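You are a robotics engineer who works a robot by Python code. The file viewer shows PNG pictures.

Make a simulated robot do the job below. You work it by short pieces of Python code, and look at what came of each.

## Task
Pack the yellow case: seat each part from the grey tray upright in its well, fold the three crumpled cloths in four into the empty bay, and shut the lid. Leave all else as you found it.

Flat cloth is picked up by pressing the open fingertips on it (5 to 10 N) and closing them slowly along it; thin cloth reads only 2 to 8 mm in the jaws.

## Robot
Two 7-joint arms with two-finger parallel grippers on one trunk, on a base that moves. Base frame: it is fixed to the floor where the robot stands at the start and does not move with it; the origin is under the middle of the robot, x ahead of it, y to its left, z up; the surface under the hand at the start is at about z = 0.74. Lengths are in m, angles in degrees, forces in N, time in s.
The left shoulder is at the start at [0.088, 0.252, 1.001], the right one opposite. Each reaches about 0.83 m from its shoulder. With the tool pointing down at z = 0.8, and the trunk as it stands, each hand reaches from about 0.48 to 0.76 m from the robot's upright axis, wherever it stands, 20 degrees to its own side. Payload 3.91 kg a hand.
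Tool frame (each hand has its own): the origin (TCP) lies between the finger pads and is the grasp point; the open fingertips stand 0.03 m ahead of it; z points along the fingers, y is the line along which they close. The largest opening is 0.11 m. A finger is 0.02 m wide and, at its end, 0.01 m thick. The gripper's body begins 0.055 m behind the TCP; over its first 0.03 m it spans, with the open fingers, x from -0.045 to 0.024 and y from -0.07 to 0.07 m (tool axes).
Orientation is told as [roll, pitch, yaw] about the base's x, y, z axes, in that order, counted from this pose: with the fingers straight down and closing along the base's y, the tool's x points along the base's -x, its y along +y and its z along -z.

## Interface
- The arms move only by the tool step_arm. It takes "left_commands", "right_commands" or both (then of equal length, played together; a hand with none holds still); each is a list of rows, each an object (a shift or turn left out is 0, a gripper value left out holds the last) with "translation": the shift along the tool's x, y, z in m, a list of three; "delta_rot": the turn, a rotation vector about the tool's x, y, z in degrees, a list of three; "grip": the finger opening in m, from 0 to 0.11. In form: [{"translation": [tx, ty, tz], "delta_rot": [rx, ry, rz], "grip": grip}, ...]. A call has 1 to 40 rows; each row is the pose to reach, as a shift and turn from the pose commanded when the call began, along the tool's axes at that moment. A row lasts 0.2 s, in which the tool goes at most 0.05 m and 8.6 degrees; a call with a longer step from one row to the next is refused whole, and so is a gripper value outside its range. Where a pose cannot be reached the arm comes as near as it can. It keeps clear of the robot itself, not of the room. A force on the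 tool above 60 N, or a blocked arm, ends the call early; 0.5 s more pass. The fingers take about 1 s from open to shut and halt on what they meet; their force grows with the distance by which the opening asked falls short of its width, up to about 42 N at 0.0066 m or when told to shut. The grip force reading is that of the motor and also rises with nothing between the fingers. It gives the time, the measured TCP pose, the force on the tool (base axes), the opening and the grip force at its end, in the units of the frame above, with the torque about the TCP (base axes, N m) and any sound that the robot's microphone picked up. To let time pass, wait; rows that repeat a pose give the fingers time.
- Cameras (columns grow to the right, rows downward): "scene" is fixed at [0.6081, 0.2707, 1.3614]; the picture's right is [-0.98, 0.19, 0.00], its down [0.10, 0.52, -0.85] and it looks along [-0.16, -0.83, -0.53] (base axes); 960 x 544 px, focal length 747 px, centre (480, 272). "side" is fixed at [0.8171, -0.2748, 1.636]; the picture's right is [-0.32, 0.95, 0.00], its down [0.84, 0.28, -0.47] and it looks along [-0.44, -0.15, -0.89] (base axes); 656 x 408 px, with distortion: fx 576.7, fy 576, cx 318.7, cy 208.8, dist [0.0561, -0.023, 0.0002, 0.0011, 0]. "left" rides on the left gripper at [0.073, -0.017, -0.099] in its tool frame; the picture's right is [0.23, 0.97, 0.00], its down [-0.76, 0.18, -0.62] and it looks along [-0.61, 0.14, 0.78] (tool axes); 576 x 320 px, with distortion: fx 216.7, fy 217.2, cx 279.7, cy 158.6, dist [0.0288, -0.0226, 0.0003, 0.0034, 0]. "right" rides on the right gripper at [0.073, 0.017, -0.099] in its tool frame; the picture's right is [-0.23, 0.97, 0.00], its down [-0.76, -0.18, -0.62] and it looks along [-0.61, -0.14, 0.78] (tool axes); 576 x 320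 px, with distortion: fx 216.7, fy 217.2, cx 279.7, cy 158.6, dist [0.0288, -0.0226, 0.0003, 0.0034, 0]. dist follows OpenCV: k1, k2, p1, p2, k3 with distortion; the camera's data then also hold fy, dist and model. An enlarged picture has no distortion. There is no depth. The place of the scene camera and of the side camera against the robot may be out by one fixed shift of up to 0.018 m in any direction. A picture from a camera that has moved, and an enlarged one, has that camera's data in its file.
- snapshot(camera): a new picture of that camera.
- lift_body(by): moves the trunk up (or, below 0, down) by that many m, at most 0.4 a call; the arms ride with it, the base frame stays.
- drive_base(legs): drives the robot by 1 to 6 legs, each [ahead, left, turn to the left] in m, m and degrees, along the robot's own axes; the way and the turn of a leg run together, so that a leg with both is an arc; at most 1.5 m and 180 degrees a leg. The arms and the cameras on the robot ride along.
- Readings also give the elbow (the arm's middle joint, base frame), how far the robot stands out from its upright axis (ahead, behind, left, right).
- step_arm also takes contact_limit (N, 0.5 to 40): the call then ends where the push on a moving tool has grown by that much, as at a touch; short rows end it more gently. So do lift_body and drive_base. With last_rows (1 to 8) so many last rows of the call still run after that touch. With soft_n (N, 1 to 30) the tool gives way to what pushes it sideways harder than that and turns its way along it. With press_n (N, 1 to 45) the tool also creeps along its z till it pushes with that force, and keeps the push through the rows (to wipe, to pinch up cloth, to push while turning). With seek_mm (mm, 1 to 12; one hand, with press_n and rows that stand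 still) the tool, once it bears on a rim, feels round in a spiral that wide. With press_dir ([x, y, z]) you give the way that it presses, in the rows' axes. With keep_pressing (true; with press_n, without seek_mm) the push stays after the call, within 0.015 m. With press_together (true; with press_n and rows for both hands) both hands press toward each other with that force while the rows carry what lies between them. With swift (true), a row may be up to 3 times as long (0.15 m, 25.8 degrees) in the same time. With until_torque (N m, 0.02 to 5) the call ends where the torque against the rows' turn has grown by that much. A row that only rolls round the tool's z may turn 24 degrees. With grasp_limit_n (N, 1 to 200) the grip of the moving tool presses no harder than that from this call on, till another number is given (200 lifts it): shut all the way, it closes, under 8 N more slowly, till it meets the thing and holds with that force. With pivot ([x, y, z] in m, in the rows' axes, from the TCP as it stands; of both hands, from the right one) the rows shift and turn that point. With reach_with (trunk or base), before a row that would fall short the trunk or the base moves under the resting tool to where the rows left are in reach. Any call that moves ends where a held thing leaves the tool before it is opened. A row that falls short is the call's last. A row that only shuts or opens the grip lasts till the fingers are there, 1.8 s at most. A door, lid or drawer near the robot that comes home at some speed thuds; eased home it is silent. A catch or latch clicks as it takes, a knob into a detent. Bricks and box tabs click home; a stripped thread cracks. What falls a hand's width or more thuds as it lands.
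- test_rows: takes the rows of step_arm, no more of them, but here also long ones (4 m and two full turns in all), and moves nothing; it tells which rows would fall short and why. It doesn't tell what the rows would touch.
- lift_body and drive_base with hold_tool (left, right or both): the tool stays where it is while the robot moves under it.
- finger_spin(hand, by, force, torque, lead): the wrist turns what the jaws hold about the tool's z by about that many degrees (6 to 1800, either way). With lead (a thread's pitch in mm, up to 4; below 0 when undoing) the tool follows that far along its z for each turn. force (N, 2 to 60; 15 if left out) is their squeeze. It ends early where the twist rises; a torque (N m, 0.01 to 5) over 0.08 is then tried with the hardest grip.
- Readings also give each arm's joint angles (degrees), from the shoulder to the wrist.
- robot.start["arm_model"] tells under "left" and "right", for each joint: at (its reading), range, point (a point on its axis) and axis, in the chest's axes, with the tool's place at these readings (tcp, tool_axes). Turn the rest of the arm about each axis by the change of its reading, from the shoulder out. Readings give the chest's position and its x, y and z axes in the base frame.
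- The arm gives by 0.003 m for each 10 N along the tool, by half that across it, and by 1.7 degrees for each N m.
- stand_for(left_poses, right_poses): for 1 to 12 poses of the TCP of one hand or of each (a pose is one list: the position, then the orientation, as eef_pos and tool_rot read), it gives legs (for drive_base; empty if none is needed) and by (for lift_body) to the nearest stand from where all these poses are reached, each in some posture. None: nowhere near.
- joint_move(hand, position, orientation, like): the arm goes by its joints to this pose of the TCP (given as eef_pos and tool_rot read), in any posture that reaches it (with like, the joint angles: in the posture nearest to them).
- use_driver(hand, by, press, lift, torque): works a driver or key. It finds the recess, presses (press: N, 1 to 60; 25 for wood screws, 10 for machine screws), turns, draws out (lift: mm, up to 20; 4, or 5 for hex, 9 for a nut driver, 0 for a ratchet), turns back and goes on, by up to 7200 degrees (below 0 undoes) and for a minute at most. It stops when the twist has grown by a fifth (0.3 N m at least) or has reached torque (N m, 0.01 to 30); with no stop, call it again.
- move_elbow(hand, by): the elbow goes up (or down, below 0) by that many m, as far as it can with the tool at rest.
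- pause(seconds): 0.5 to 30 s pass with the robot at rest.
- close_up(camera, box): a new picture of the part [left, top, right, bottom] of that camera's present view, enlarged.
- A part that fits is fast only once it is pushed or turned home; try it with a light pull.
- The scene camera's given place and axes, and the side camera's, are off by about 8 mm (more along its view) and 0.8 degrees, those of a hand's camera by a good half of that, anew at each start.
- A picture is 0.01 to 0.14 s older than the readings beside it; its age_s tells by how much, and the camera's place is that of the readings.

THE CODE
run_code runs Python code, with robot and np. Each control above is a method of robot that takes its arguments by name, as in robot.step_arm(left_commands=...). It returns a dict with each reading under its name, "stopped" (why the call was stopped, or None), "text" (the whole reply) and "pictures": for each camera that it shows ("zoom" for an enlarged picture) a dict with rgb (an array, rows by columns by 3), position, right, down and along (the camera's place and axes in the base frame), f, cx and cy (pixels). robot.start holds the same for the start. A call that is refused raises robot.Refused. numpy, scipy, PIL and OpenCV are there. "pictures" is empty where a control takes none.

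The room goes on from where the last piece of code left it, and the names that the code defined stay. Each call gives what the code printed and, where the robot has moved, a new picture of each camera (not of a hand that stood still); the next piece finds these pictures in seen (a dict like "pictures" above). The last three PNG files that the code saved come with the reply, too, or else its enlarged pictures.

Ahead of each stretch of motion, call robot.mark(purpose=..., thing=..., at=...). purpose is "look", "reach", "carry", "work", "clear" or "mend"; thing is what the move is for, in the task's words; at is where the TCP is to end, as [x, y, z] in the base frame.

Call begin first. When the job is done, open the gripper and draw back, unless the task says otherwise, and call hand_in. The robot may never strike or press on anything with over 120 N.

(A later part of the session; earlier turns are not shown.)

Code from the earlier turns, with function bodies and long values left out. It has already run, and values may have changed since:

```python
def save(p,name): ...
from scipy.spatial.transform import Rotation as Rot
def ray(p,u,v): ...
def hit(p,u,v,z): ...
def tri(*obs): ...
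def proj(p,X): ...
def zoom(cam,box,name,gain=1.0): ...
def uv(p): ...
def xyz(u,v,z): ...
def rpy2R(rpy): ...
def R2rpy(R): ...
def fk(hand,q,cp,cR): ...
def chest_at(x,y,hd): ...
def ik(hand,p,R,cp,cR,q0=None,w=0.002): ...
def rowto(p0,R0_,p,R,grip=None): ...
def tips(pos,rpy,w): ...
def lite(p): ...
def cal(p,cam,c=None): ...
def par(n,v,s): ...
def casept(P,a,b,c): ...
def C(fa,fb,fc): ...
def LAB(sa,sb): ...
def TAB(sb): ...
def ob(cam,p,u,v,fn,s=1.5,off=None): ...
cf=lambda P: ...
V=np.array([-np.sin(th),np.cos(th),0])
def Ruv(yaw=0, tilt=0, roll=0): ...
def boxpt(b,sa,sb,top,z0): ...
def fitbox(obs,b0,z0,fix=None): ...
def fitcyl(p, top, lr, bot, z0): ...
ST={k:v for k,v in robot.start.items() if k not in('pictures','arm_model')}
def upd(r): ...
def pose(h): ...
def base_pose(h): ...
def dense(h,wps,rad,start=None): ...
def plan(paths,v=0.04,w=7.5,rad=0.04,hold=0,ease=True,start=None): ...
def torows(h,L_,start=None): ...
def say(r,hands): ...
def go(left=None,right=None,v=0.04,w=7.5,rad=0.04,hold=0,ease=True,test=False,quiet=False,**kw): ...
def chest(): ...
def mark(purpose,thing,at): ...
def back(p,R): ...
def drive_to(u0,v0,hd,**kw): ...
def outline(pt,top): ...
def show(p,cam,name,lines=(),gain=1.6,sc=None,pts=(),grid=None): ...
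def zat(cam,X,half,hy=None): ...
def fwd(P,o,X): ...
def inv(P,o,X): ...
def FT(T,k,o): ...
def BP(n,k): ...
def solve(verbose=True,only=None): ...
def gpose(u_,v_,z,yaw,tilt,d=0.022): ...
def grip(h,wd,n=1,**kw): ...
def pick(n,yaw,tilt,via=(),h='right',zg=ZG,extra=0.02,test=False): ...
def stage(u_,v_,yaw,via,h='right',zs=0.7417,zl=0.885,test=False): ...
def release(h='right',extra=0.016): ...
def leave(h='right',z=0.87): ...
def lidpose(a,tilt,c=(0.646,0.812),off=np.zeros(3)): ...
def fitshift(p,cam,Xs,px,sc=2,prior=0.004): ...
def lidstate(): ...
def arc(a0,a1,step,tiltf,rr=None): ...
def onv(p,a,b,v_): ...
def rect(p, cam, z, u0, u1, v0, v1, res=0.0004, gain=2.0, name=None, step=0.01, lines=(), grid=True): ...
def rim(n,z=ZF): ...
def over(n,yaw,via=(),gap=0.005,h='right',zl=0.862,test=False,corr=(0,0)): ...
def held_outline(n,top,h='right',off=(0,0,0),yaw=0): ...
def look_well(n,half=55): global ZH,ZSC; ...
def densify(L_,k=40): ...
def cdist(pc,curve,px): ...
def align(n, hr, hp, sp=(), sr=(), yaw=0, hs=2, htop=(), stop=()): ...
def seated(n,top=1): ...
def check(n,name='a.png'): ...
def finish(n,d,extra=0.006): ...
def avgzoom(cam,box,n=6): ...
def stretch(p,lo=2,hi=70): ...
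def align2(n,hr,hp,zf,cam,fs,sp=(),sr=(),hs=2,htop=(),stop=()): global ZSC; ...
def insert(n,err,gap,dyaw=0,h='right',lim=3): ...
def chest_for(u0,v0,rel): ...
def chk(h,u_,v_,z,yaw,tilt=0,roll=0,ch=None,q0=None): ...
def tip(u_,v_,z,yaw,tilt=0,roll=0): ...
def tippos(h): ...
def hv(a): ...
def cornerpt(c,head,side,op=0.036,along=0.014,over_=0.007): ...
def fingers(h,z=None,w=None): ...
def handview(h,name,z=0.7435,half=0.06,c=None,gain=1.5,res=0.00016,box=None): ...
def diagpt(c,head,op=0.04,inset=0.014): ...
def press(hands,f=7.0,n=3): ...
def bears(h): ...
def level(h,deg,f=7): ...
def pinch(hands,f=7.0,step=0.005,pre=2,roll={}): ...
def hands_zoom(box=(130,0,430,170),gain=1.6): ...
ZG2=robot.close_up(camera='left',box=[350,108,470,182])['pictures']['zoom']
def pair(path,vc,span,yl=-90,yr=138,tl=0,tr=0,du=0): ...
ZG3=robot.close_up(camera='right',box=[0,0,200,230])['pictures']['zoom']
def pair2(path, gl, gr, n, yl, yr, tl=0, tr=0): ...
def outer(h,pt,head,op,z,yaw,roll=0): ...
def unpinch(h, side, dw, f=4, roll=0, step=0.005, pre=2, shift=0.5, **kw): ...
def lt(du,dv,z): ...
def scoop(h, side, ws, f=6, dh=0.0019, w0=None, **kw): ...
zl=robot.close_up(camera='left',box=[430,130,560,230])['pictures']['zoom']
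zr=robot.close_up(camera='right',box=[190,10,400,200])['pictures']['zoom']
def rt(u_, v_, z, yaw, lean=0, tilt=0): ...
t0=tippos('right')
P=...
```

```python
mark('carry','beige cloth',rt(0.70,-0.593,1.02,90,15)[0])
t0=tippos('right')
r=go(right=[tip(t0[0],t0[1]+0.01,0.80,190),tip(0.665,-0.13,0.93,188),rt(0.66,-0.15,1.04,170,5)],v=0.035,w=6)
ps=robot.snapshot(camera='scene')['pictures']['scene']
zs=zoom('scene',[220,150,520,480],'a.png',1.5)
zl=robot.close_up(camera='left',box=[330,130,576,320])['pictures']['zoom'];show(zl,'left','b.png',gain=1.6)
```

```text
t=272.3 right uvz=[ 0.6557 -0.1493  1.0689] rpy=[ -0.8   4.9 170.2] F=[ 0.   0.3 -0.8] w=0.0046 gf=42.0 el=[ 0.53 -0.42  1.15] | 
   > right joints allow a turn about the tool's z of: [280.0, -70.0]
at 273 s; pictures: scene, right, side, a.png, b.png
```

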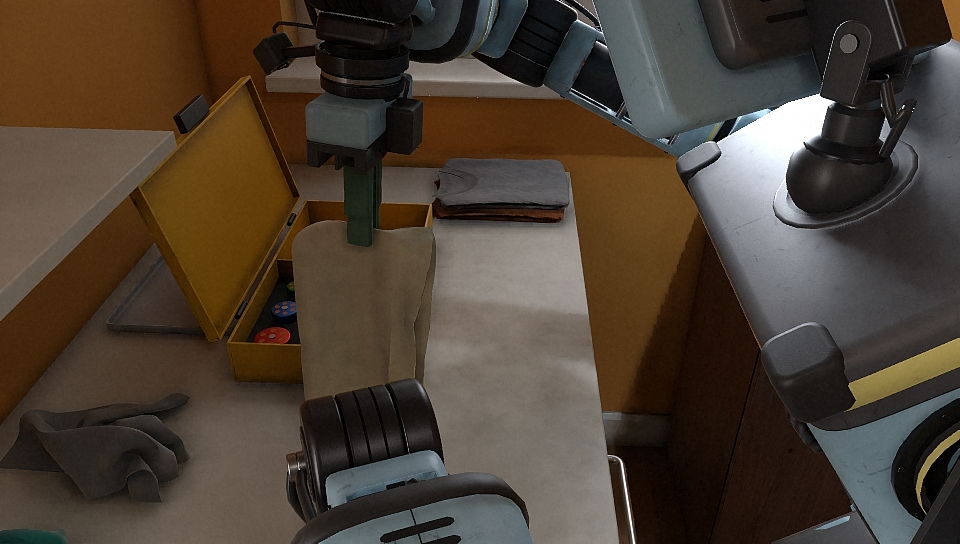

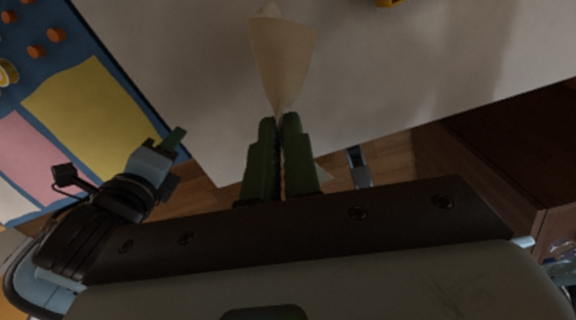

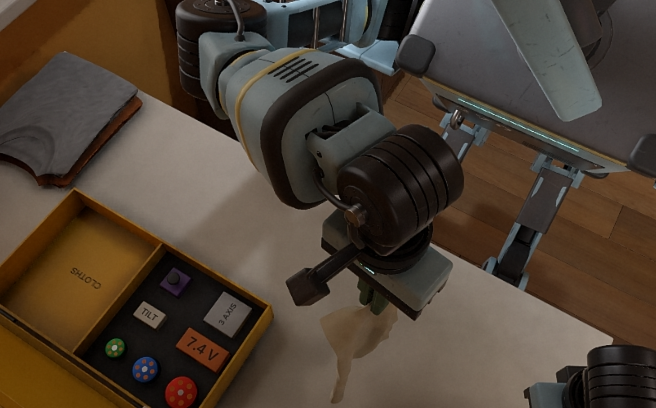

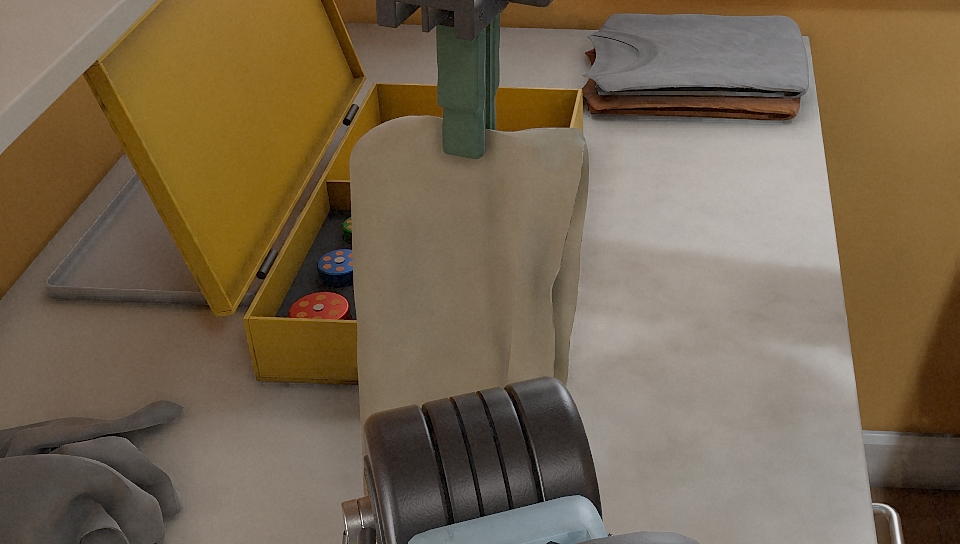

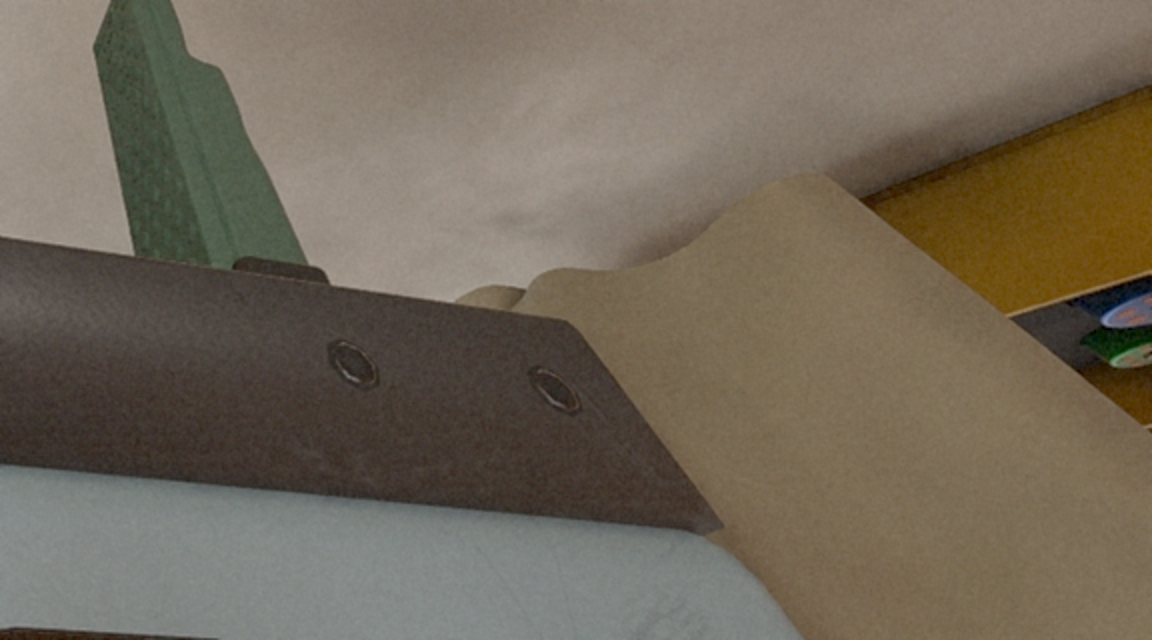

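```python
r=go(right=[rt(0.665,-0.22,1.085,155,8),rt(0.69,-0.45,1.09,110,14),rt(0.70,-0.593,1.07,90,15),rt(0.70,-0.593,1.03,90,15)],v=0.035,w=5)
robot.pause(seconds=0.6)
BAY=[np.array([xyz(a,b,z) for a,b in((0.665,-0.505),(0.865,-0.505),(0.865,-0.681),(0.665,-0.681),(0.665,-0.505))]) for z in(0.7475,)]
zs=robot.close_up(camera='scene',box=[240,60,520,300])['pictures']['zoom'];show(zs,'scene','a.png',lines=BAY,gain=1.5)
zd=robot.close_up(camera='side',box=[0,150,240,380])['pictures']['zoom'];show(zd,'side','b.png',lines=BAY,gain=1.5)
pr_=robot.snapshot(camera='right')['pictures']['right'];show(pr_,'right','c.png',lines=BAY)
```

```text
t=280.1 right uvz=[ 0.6915 -0.5936  1.0588] rpy=[-15.1   0.   90. ] F=[ 0.   0.4 -0.7] w=0.0042 gf=41.3 el=[ 0.38 -0.65  1.09] | 
   > right joints allow a turn about the tool's z of: [240.0, -100.0]
at 281 s; pictures: scene, right, side, a.png, b.png, c.png
```

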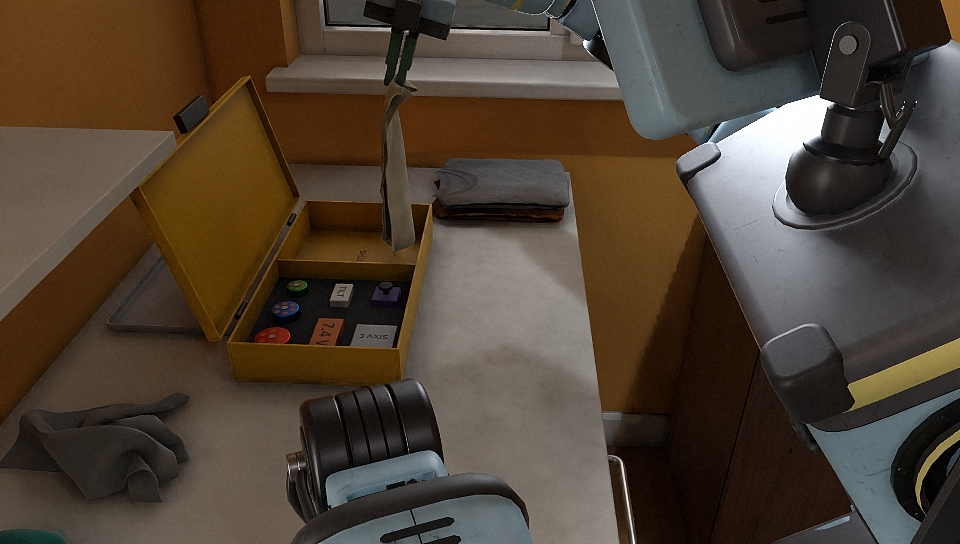

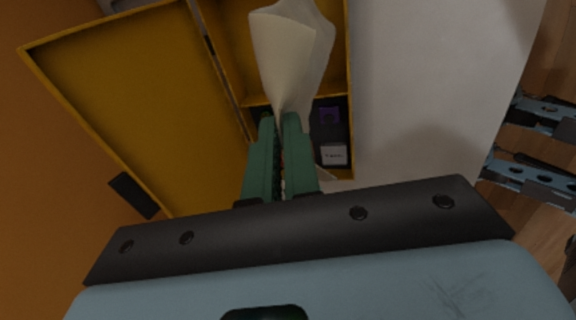

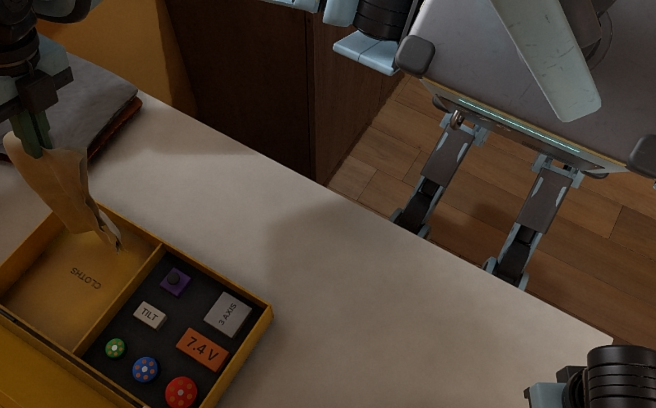

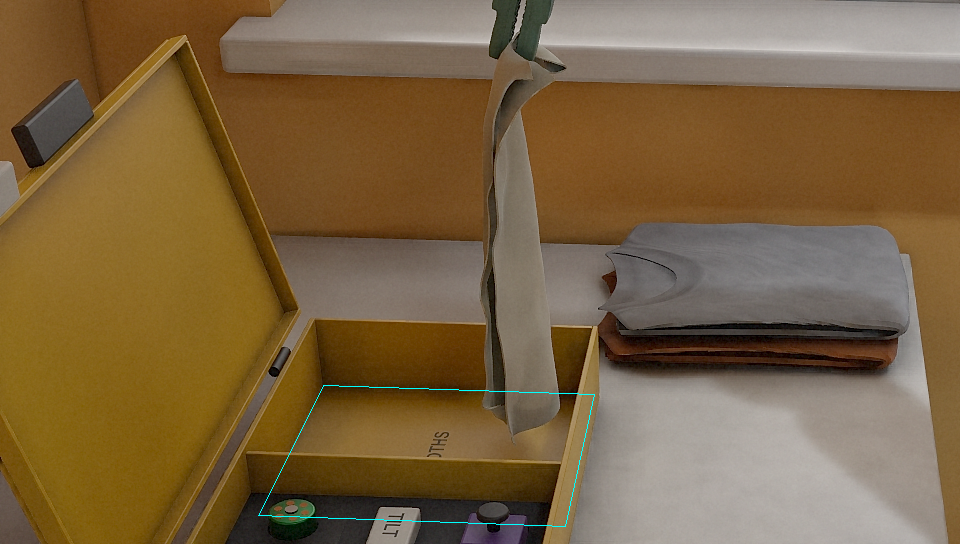

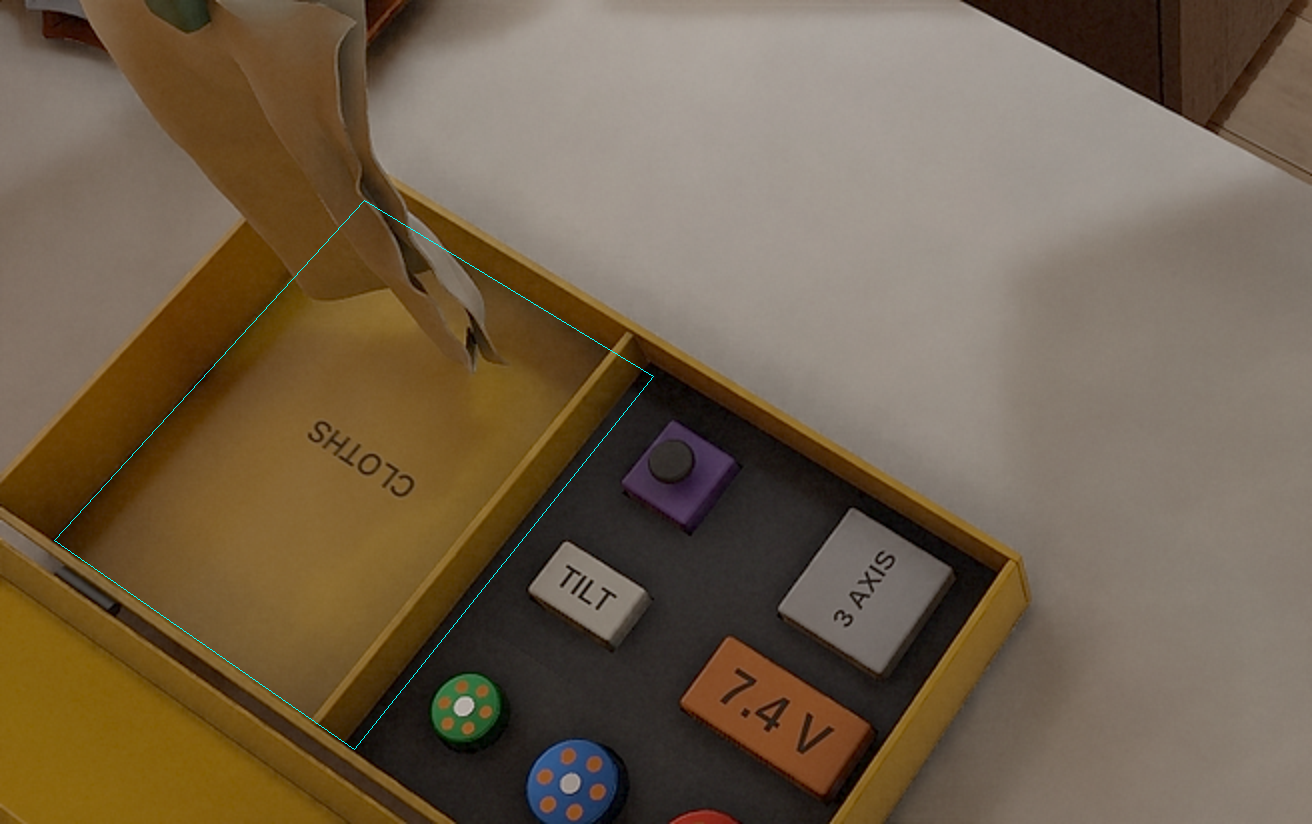

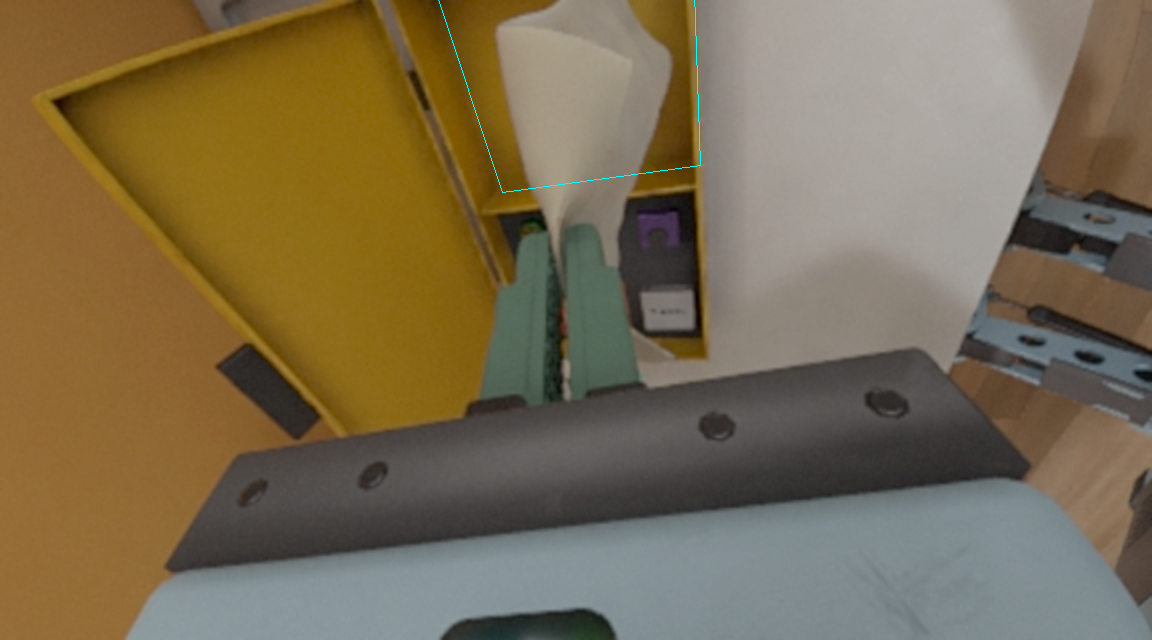

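```python
c1=cal(zs,'scene');c2=cal(zd,'side')
for nm,a,b in[('open corner',(513,440),(503,363)),('top-layer corner',(505,420),(473,372)),('fold corner',(486,403),(315,298))]:
    X,res=tri((c1,*a),(c2,b[0]/2,b[1]/2));print(nm,uv(X),res)
print(tippos('right'))
```

```text
open corner [ 0.7032 -0.5467  0.7861] [0.0001, 0.0001]
top-layer corner [ 0.7119 -0.5515  0.7963] [0.0035, 0.0035]
fold corner [ 0.7288 -0.6477  0.7627] [0.0111, 0.0111]
[ 0.6993 -0.5936  1.0298]
at 281 s; pictures: none, as the robot has not moved
```

```python
VB=-0.588
mark('work','beige cloth',rt(0.853,VB,0.853,90,22)[0])
r=go(right=[rt(0.70,VB,0.995,90,15),rt(0.715,VB,0.984,90,16),rt(0.785,VB,0.966,90,20),rt(0.85,VB,0.918,90,25),rt(0.853,VB,0.855,90,23)],v=0.02,w=5,rad=0.03,contact_limit=None) if False else go(right=[rt(0.70,VB,0.995,90,15),rt(0.715,VB,0.984,90,16),rt(0.785,VB,0.966,90,20),rt(0.85,VB,0.918,90,25),rt(0.853,VB,0.855,90,23)],v=0.02,w=5,rad=0.03)
def bayview(gain=1.5):
    global zs,zd,pr_
    zs=robot.close_up(camera='scene',box=[250,140,470,290])['pictures']['zoom'];show(zs,'scene','a.png',gain=gain)
    zd=robot.close_up(camera='side',box=[0,170,200,370])['pictures']['zoom'];show(zd,'side','b.png',gain=gain)
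    pr_=robot.snapshot(camera='right')['pictures']['right'];show(pr_,'right','c.png')
bayview()
```

```text
t=284.3 right uvz=[ 0.8412 -0.588   0.8829] rpy=[-23.   -0.1  89.8] F=[ 0.1  0.4 -0.8] w=0.0042 gf=42.1 el=[ 0.46 -0.61  1.03] | 
   > right joints allow a turn about the tool's z of: [250.0, -90.0]
at 284 s; pictures: scene, right, side, a.png, b.png, c.png
```

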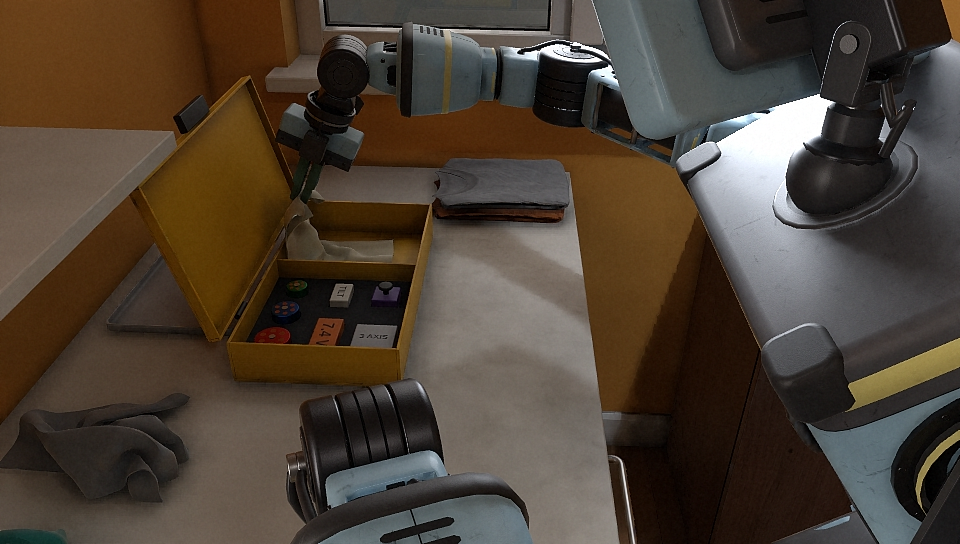

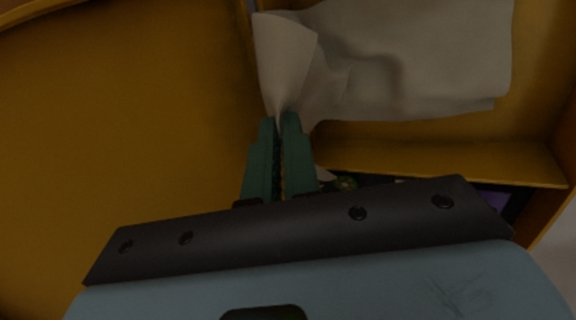

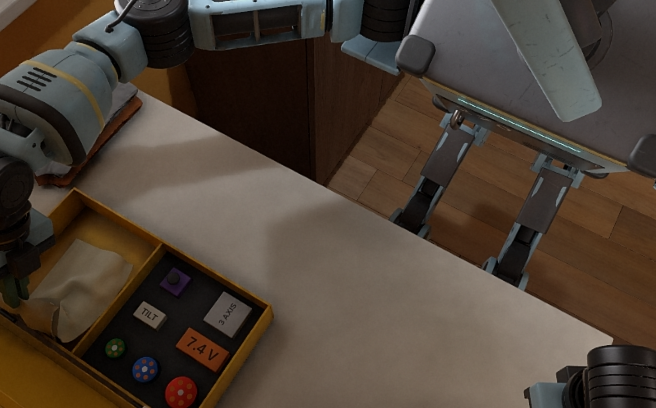

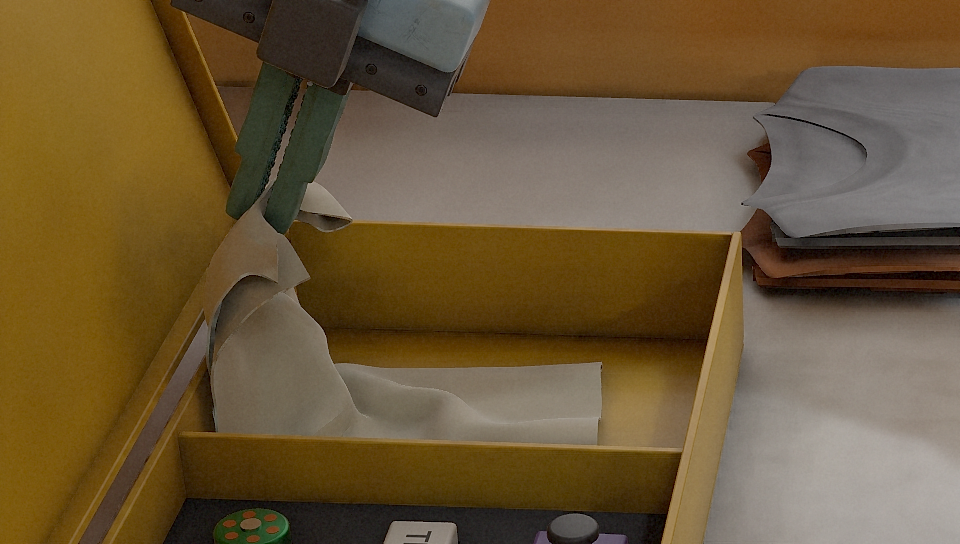

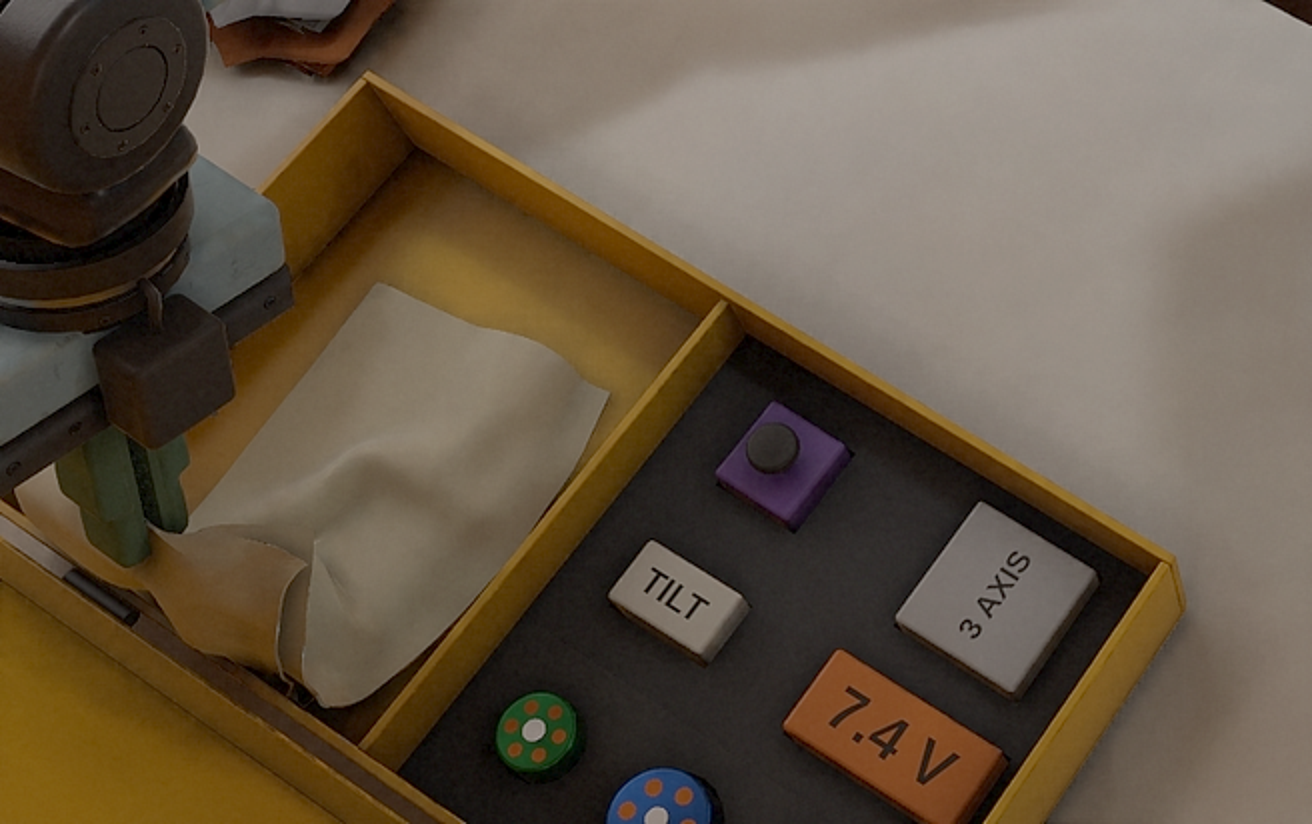

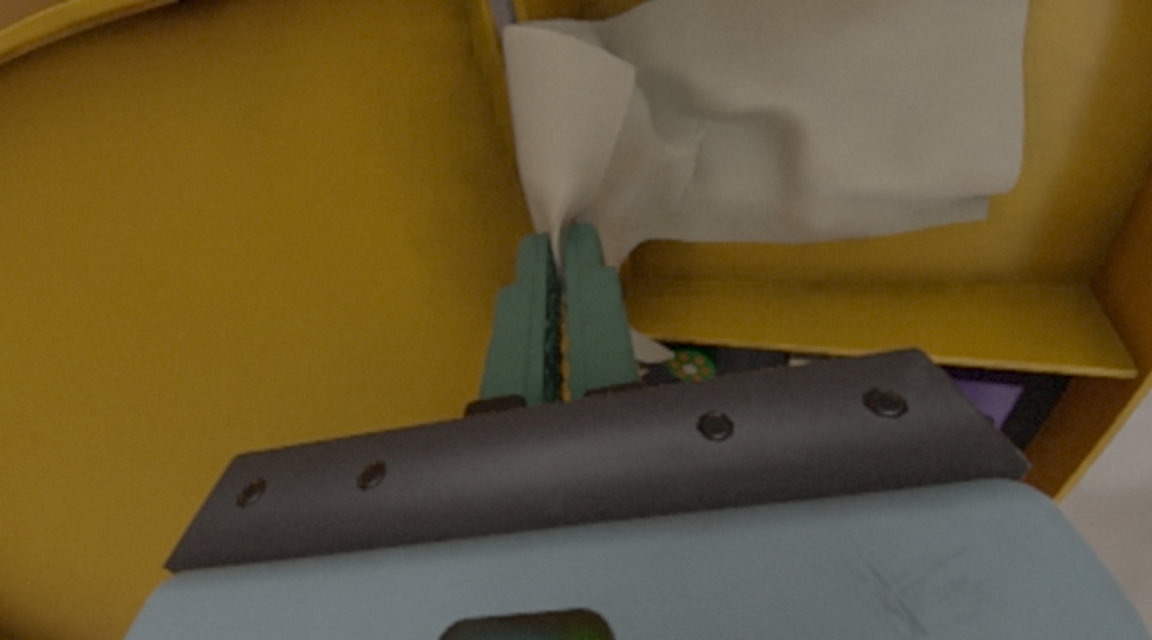

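```python
c2=cal(zd,'side')
for b in[(380,284),(609,394),(530,340)]: print(uv(hit(c2,b[0]/2,b[1]/2,0.751)))
r=go(right=[rt(0.815,VB-0.003,0.848,90,20),rt(0.775,VB-0.005,0.822,90,15),rt(0.748,VB-0.005,0.785,90,8)],v=0.02,w=5,rad=0.03)
bayview()
```

```text
[ 0.7211 -0.649   0.751 ]
[ 0.7099 -0.5391  0.751 ]
[ 0.7084 -0.581   0.751 ]
t=286.6 right uvz=[ 0.7433 -0.5939  0.8156] rpy=[-8.3  0.  90. ] F=[ 0.2  0.1 -0.8] w=0.0042 gf=42.6 el=[ 0.41 -0.64  1.02] | 
   > right joints allow a turn about the tool's z of: [240.0, -90.0]
at 287 s; pictures: scene, right, side, a.png, b.png, c.png
```

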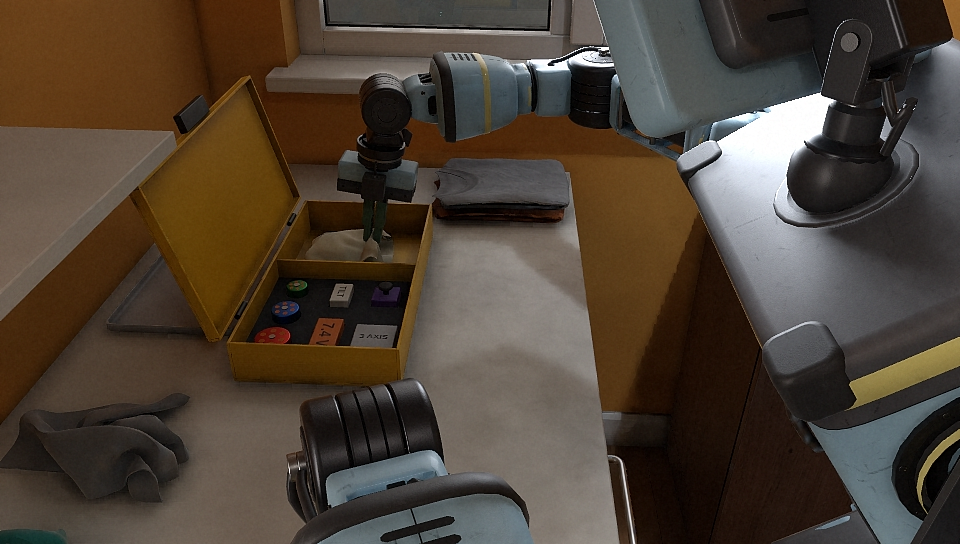

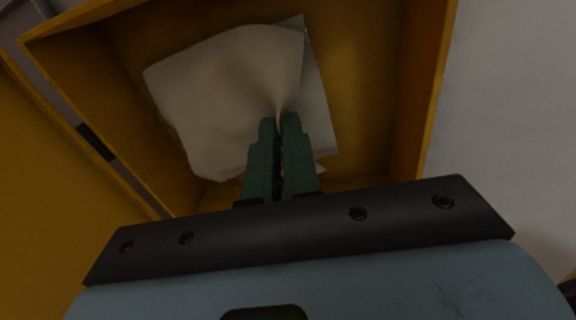

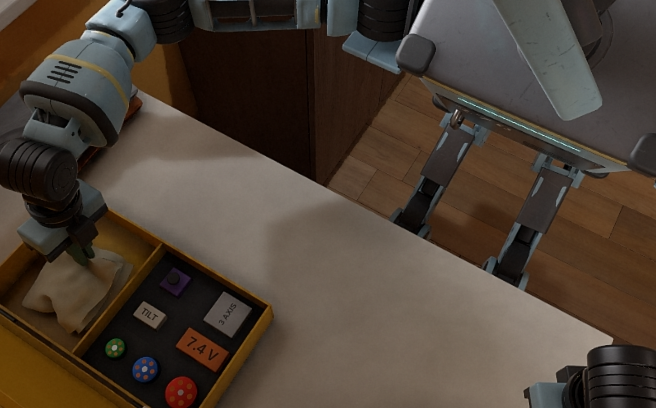

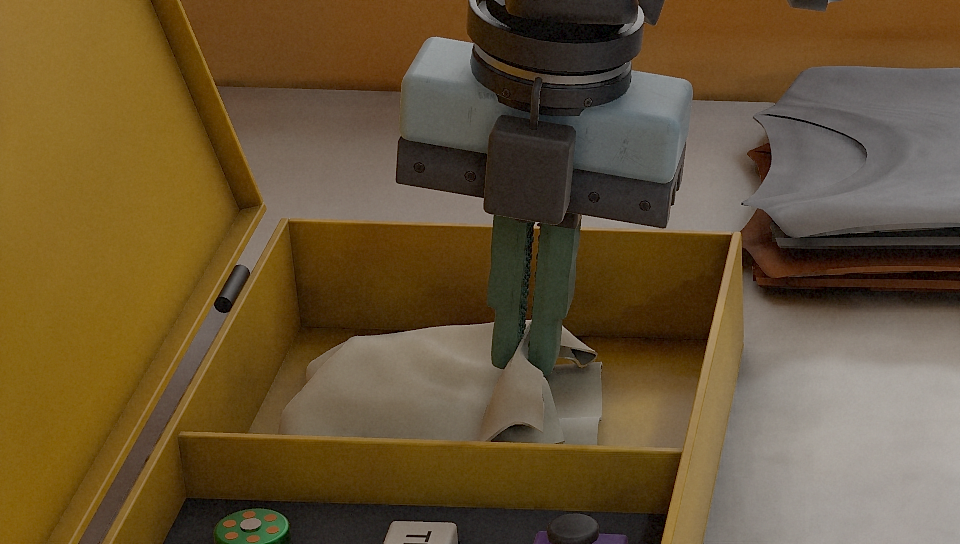

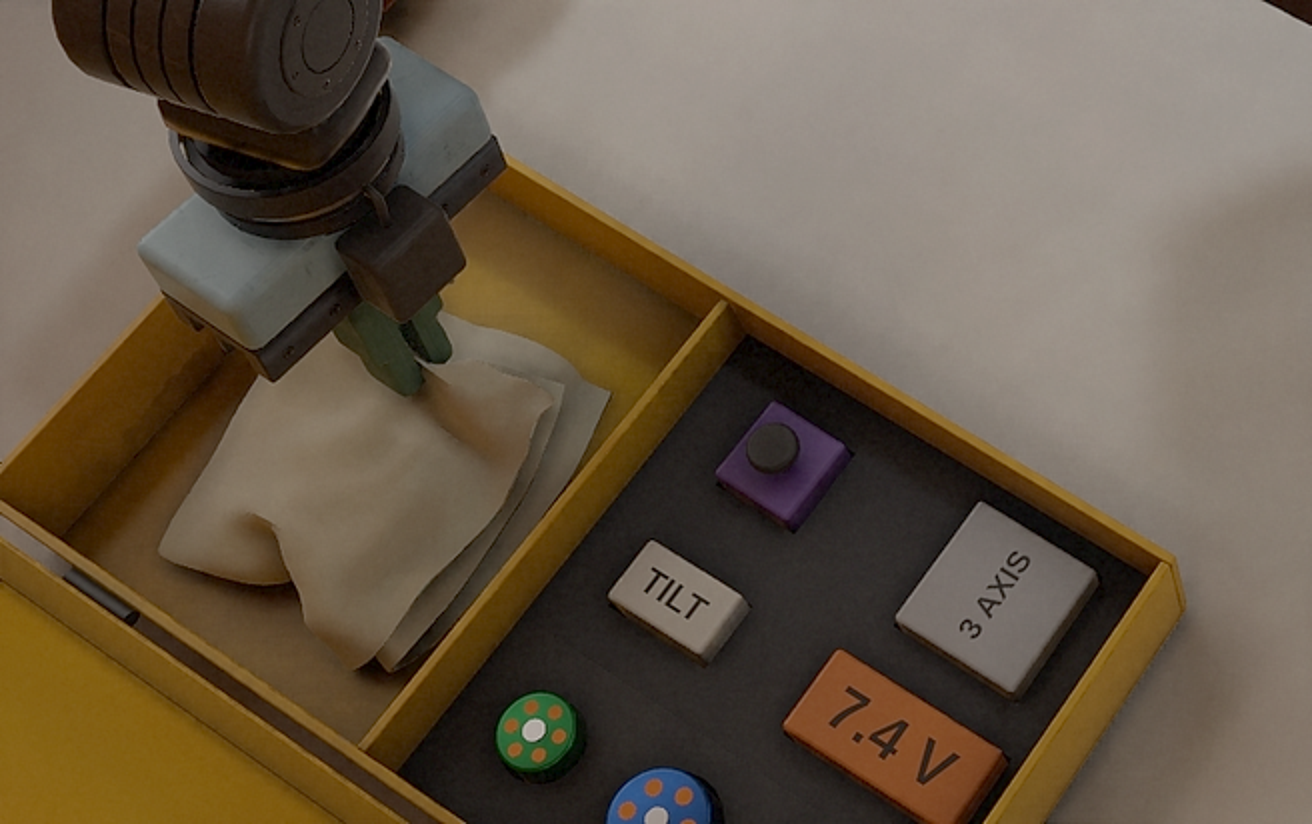

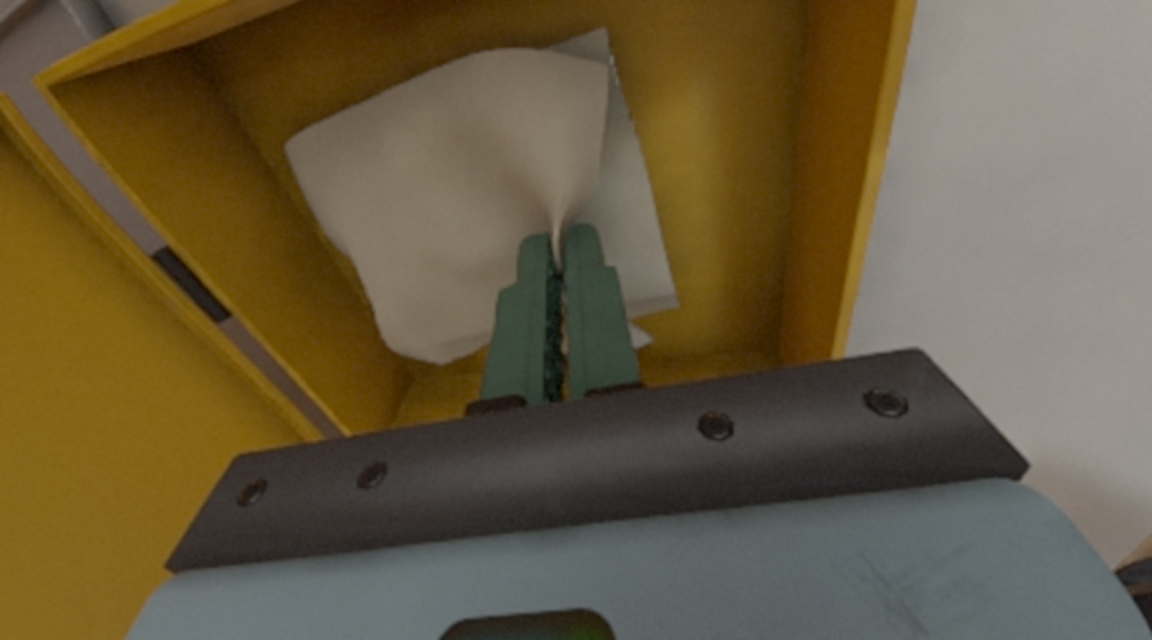

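```python
r=go(right=[rt(0.739,VB-0.004,0.770,90,3),rt(0.737,VB-0.004,0.760,90,0)],v=0.012,w=5,rad=0.01,quiet=True)
mark('clear','beige cloth',rt(0.73,VB-0.004,0.785,90,0)[0])
r=go(right=[rt(0.730,VB-0.004,0.761,90,0)+(0.03,)],v=0.004,ease=False,quiet=True)
r=go(right=[rt(0.730,VB-0.004,0.785,90,0)],v=0.02)
bayview()
```

```text
t=289.6 right uvz=[ 0.7297 -0.5924  0.8157] rpy=[ 0.4 -0.1 89.6] F=[ 0.1  0.2 -0.8] w=0.0300 gf=0.1 el=[ 0.43 -0.63  1.02] | 
   > right joints allow a turn about the tool's z of: [250.0, -90.0]
at 290 s; pictures: scene, right, side, a.png, b.png, c.png
```

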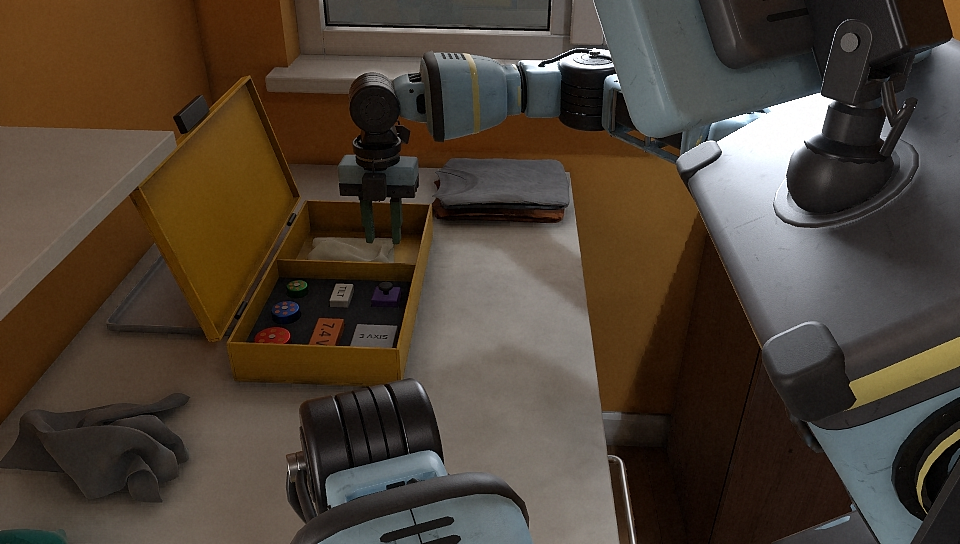

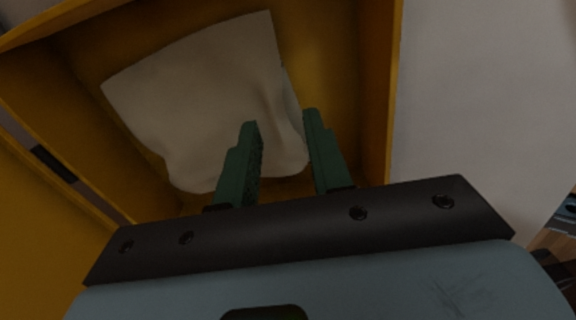

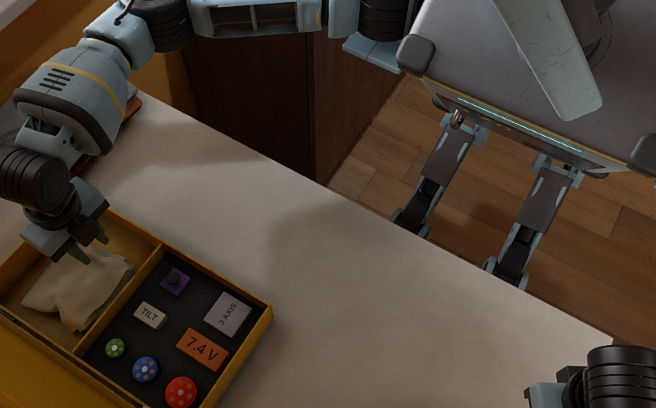

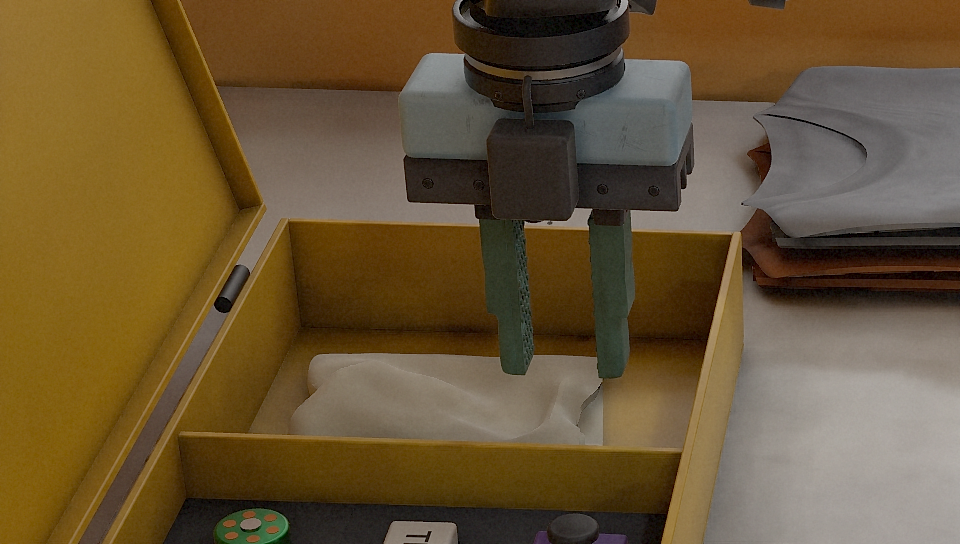

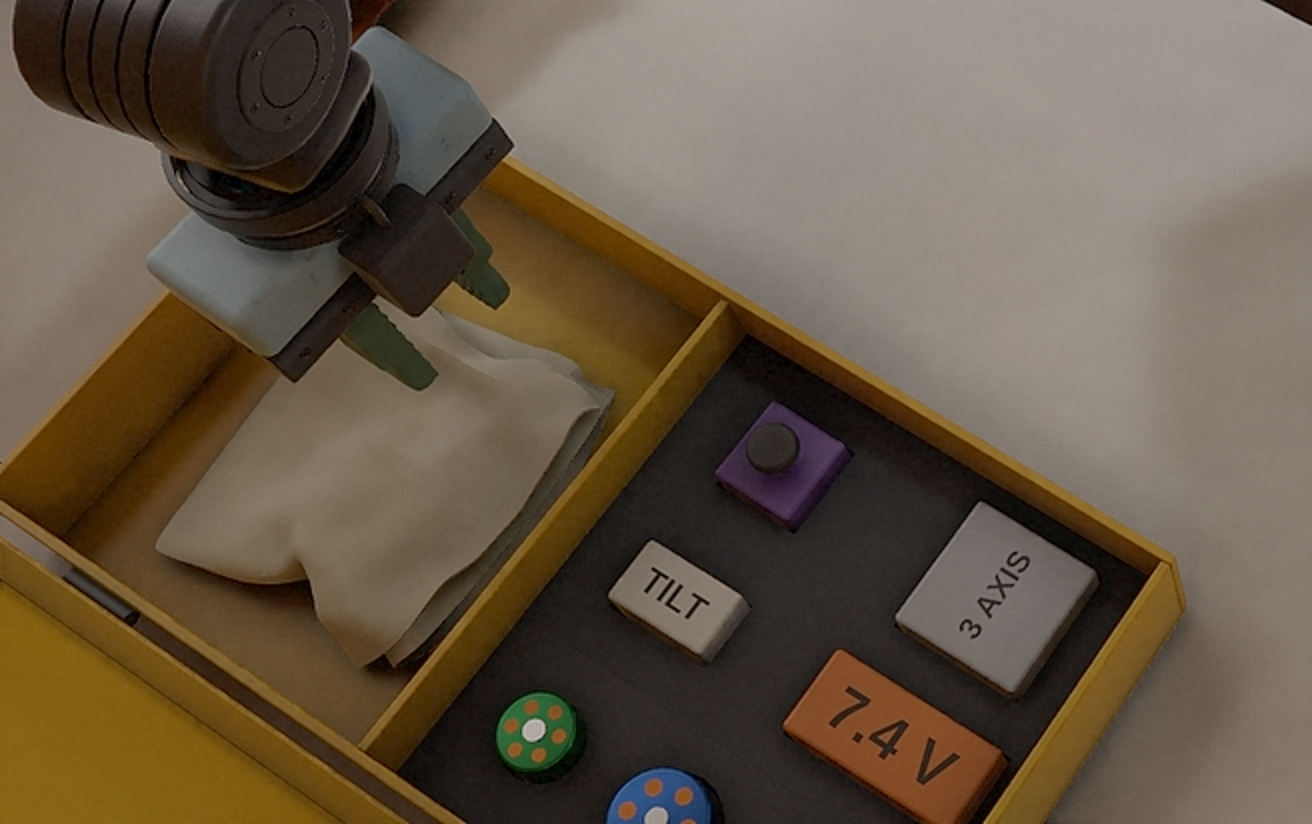

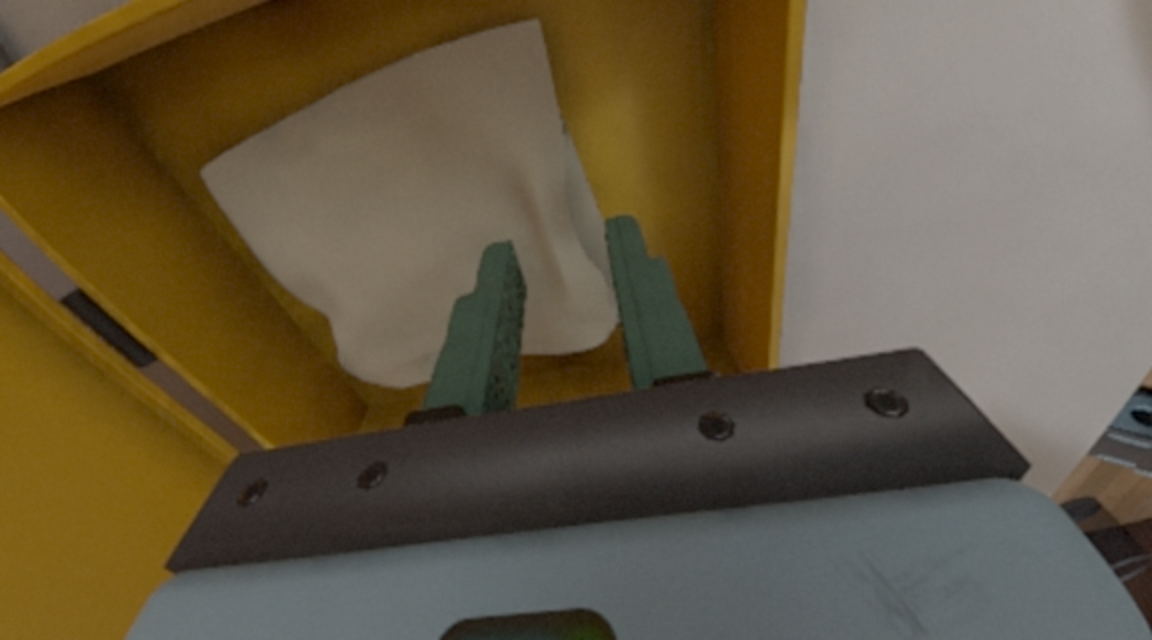

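```python
c1=cal(zs,'scene');c2=cal(zd,'side');c3=cal(pr_,'right')
X,res=tri((c2,157/2,548/2),(c3,203/2,173/2));print('fold corner',uv(X),res)
X,res=tri((c2,295/2,545/2),(c3,330/2,318/2));print('kink',uv(X),res)
X,res=tri((c2,295/2,545/2),(c1,322,388));print('kink',uv(X),res)
X,res=tri((c2,598/2,407/2),(c1,580,428));print('top corner',uv(X),res)
print(uv(hit(c2,612/2,392/2,0.751)))
zg=robot.close_up(camera='scene',box=[0,360,230,520])['pictures']['zoom'];show(zg,'scene','a.png',gain=1.8)
show(ZG2,'left','b.png',gain=2.0);show(ZG3,'right','c.png',gain=2.0)
print(uv(cal(ZG2,'left')['position']),uv(cal(ZG3,'right')['position']))
```

```text
fold corner [ 0.85   -0.6415  0.7594] [0.0019, 0.0019]
kink [ 0.8237 -0.5849  0.7816] [0.0025, 0.0025]
kink [ 0.8257 -0.5842  0.7746] [0.0049, 0.0049]
top corner [ 0.7162 -0.5232  0.7893] [0.007, 0.007]
[ 0.7086 -0.5386  0.751 ]
[0.6257 0.0492 1.1415] [ 0.8256 -0.251   0.9286]
at 290 s; pictures: a.png, b.png, c.png
```

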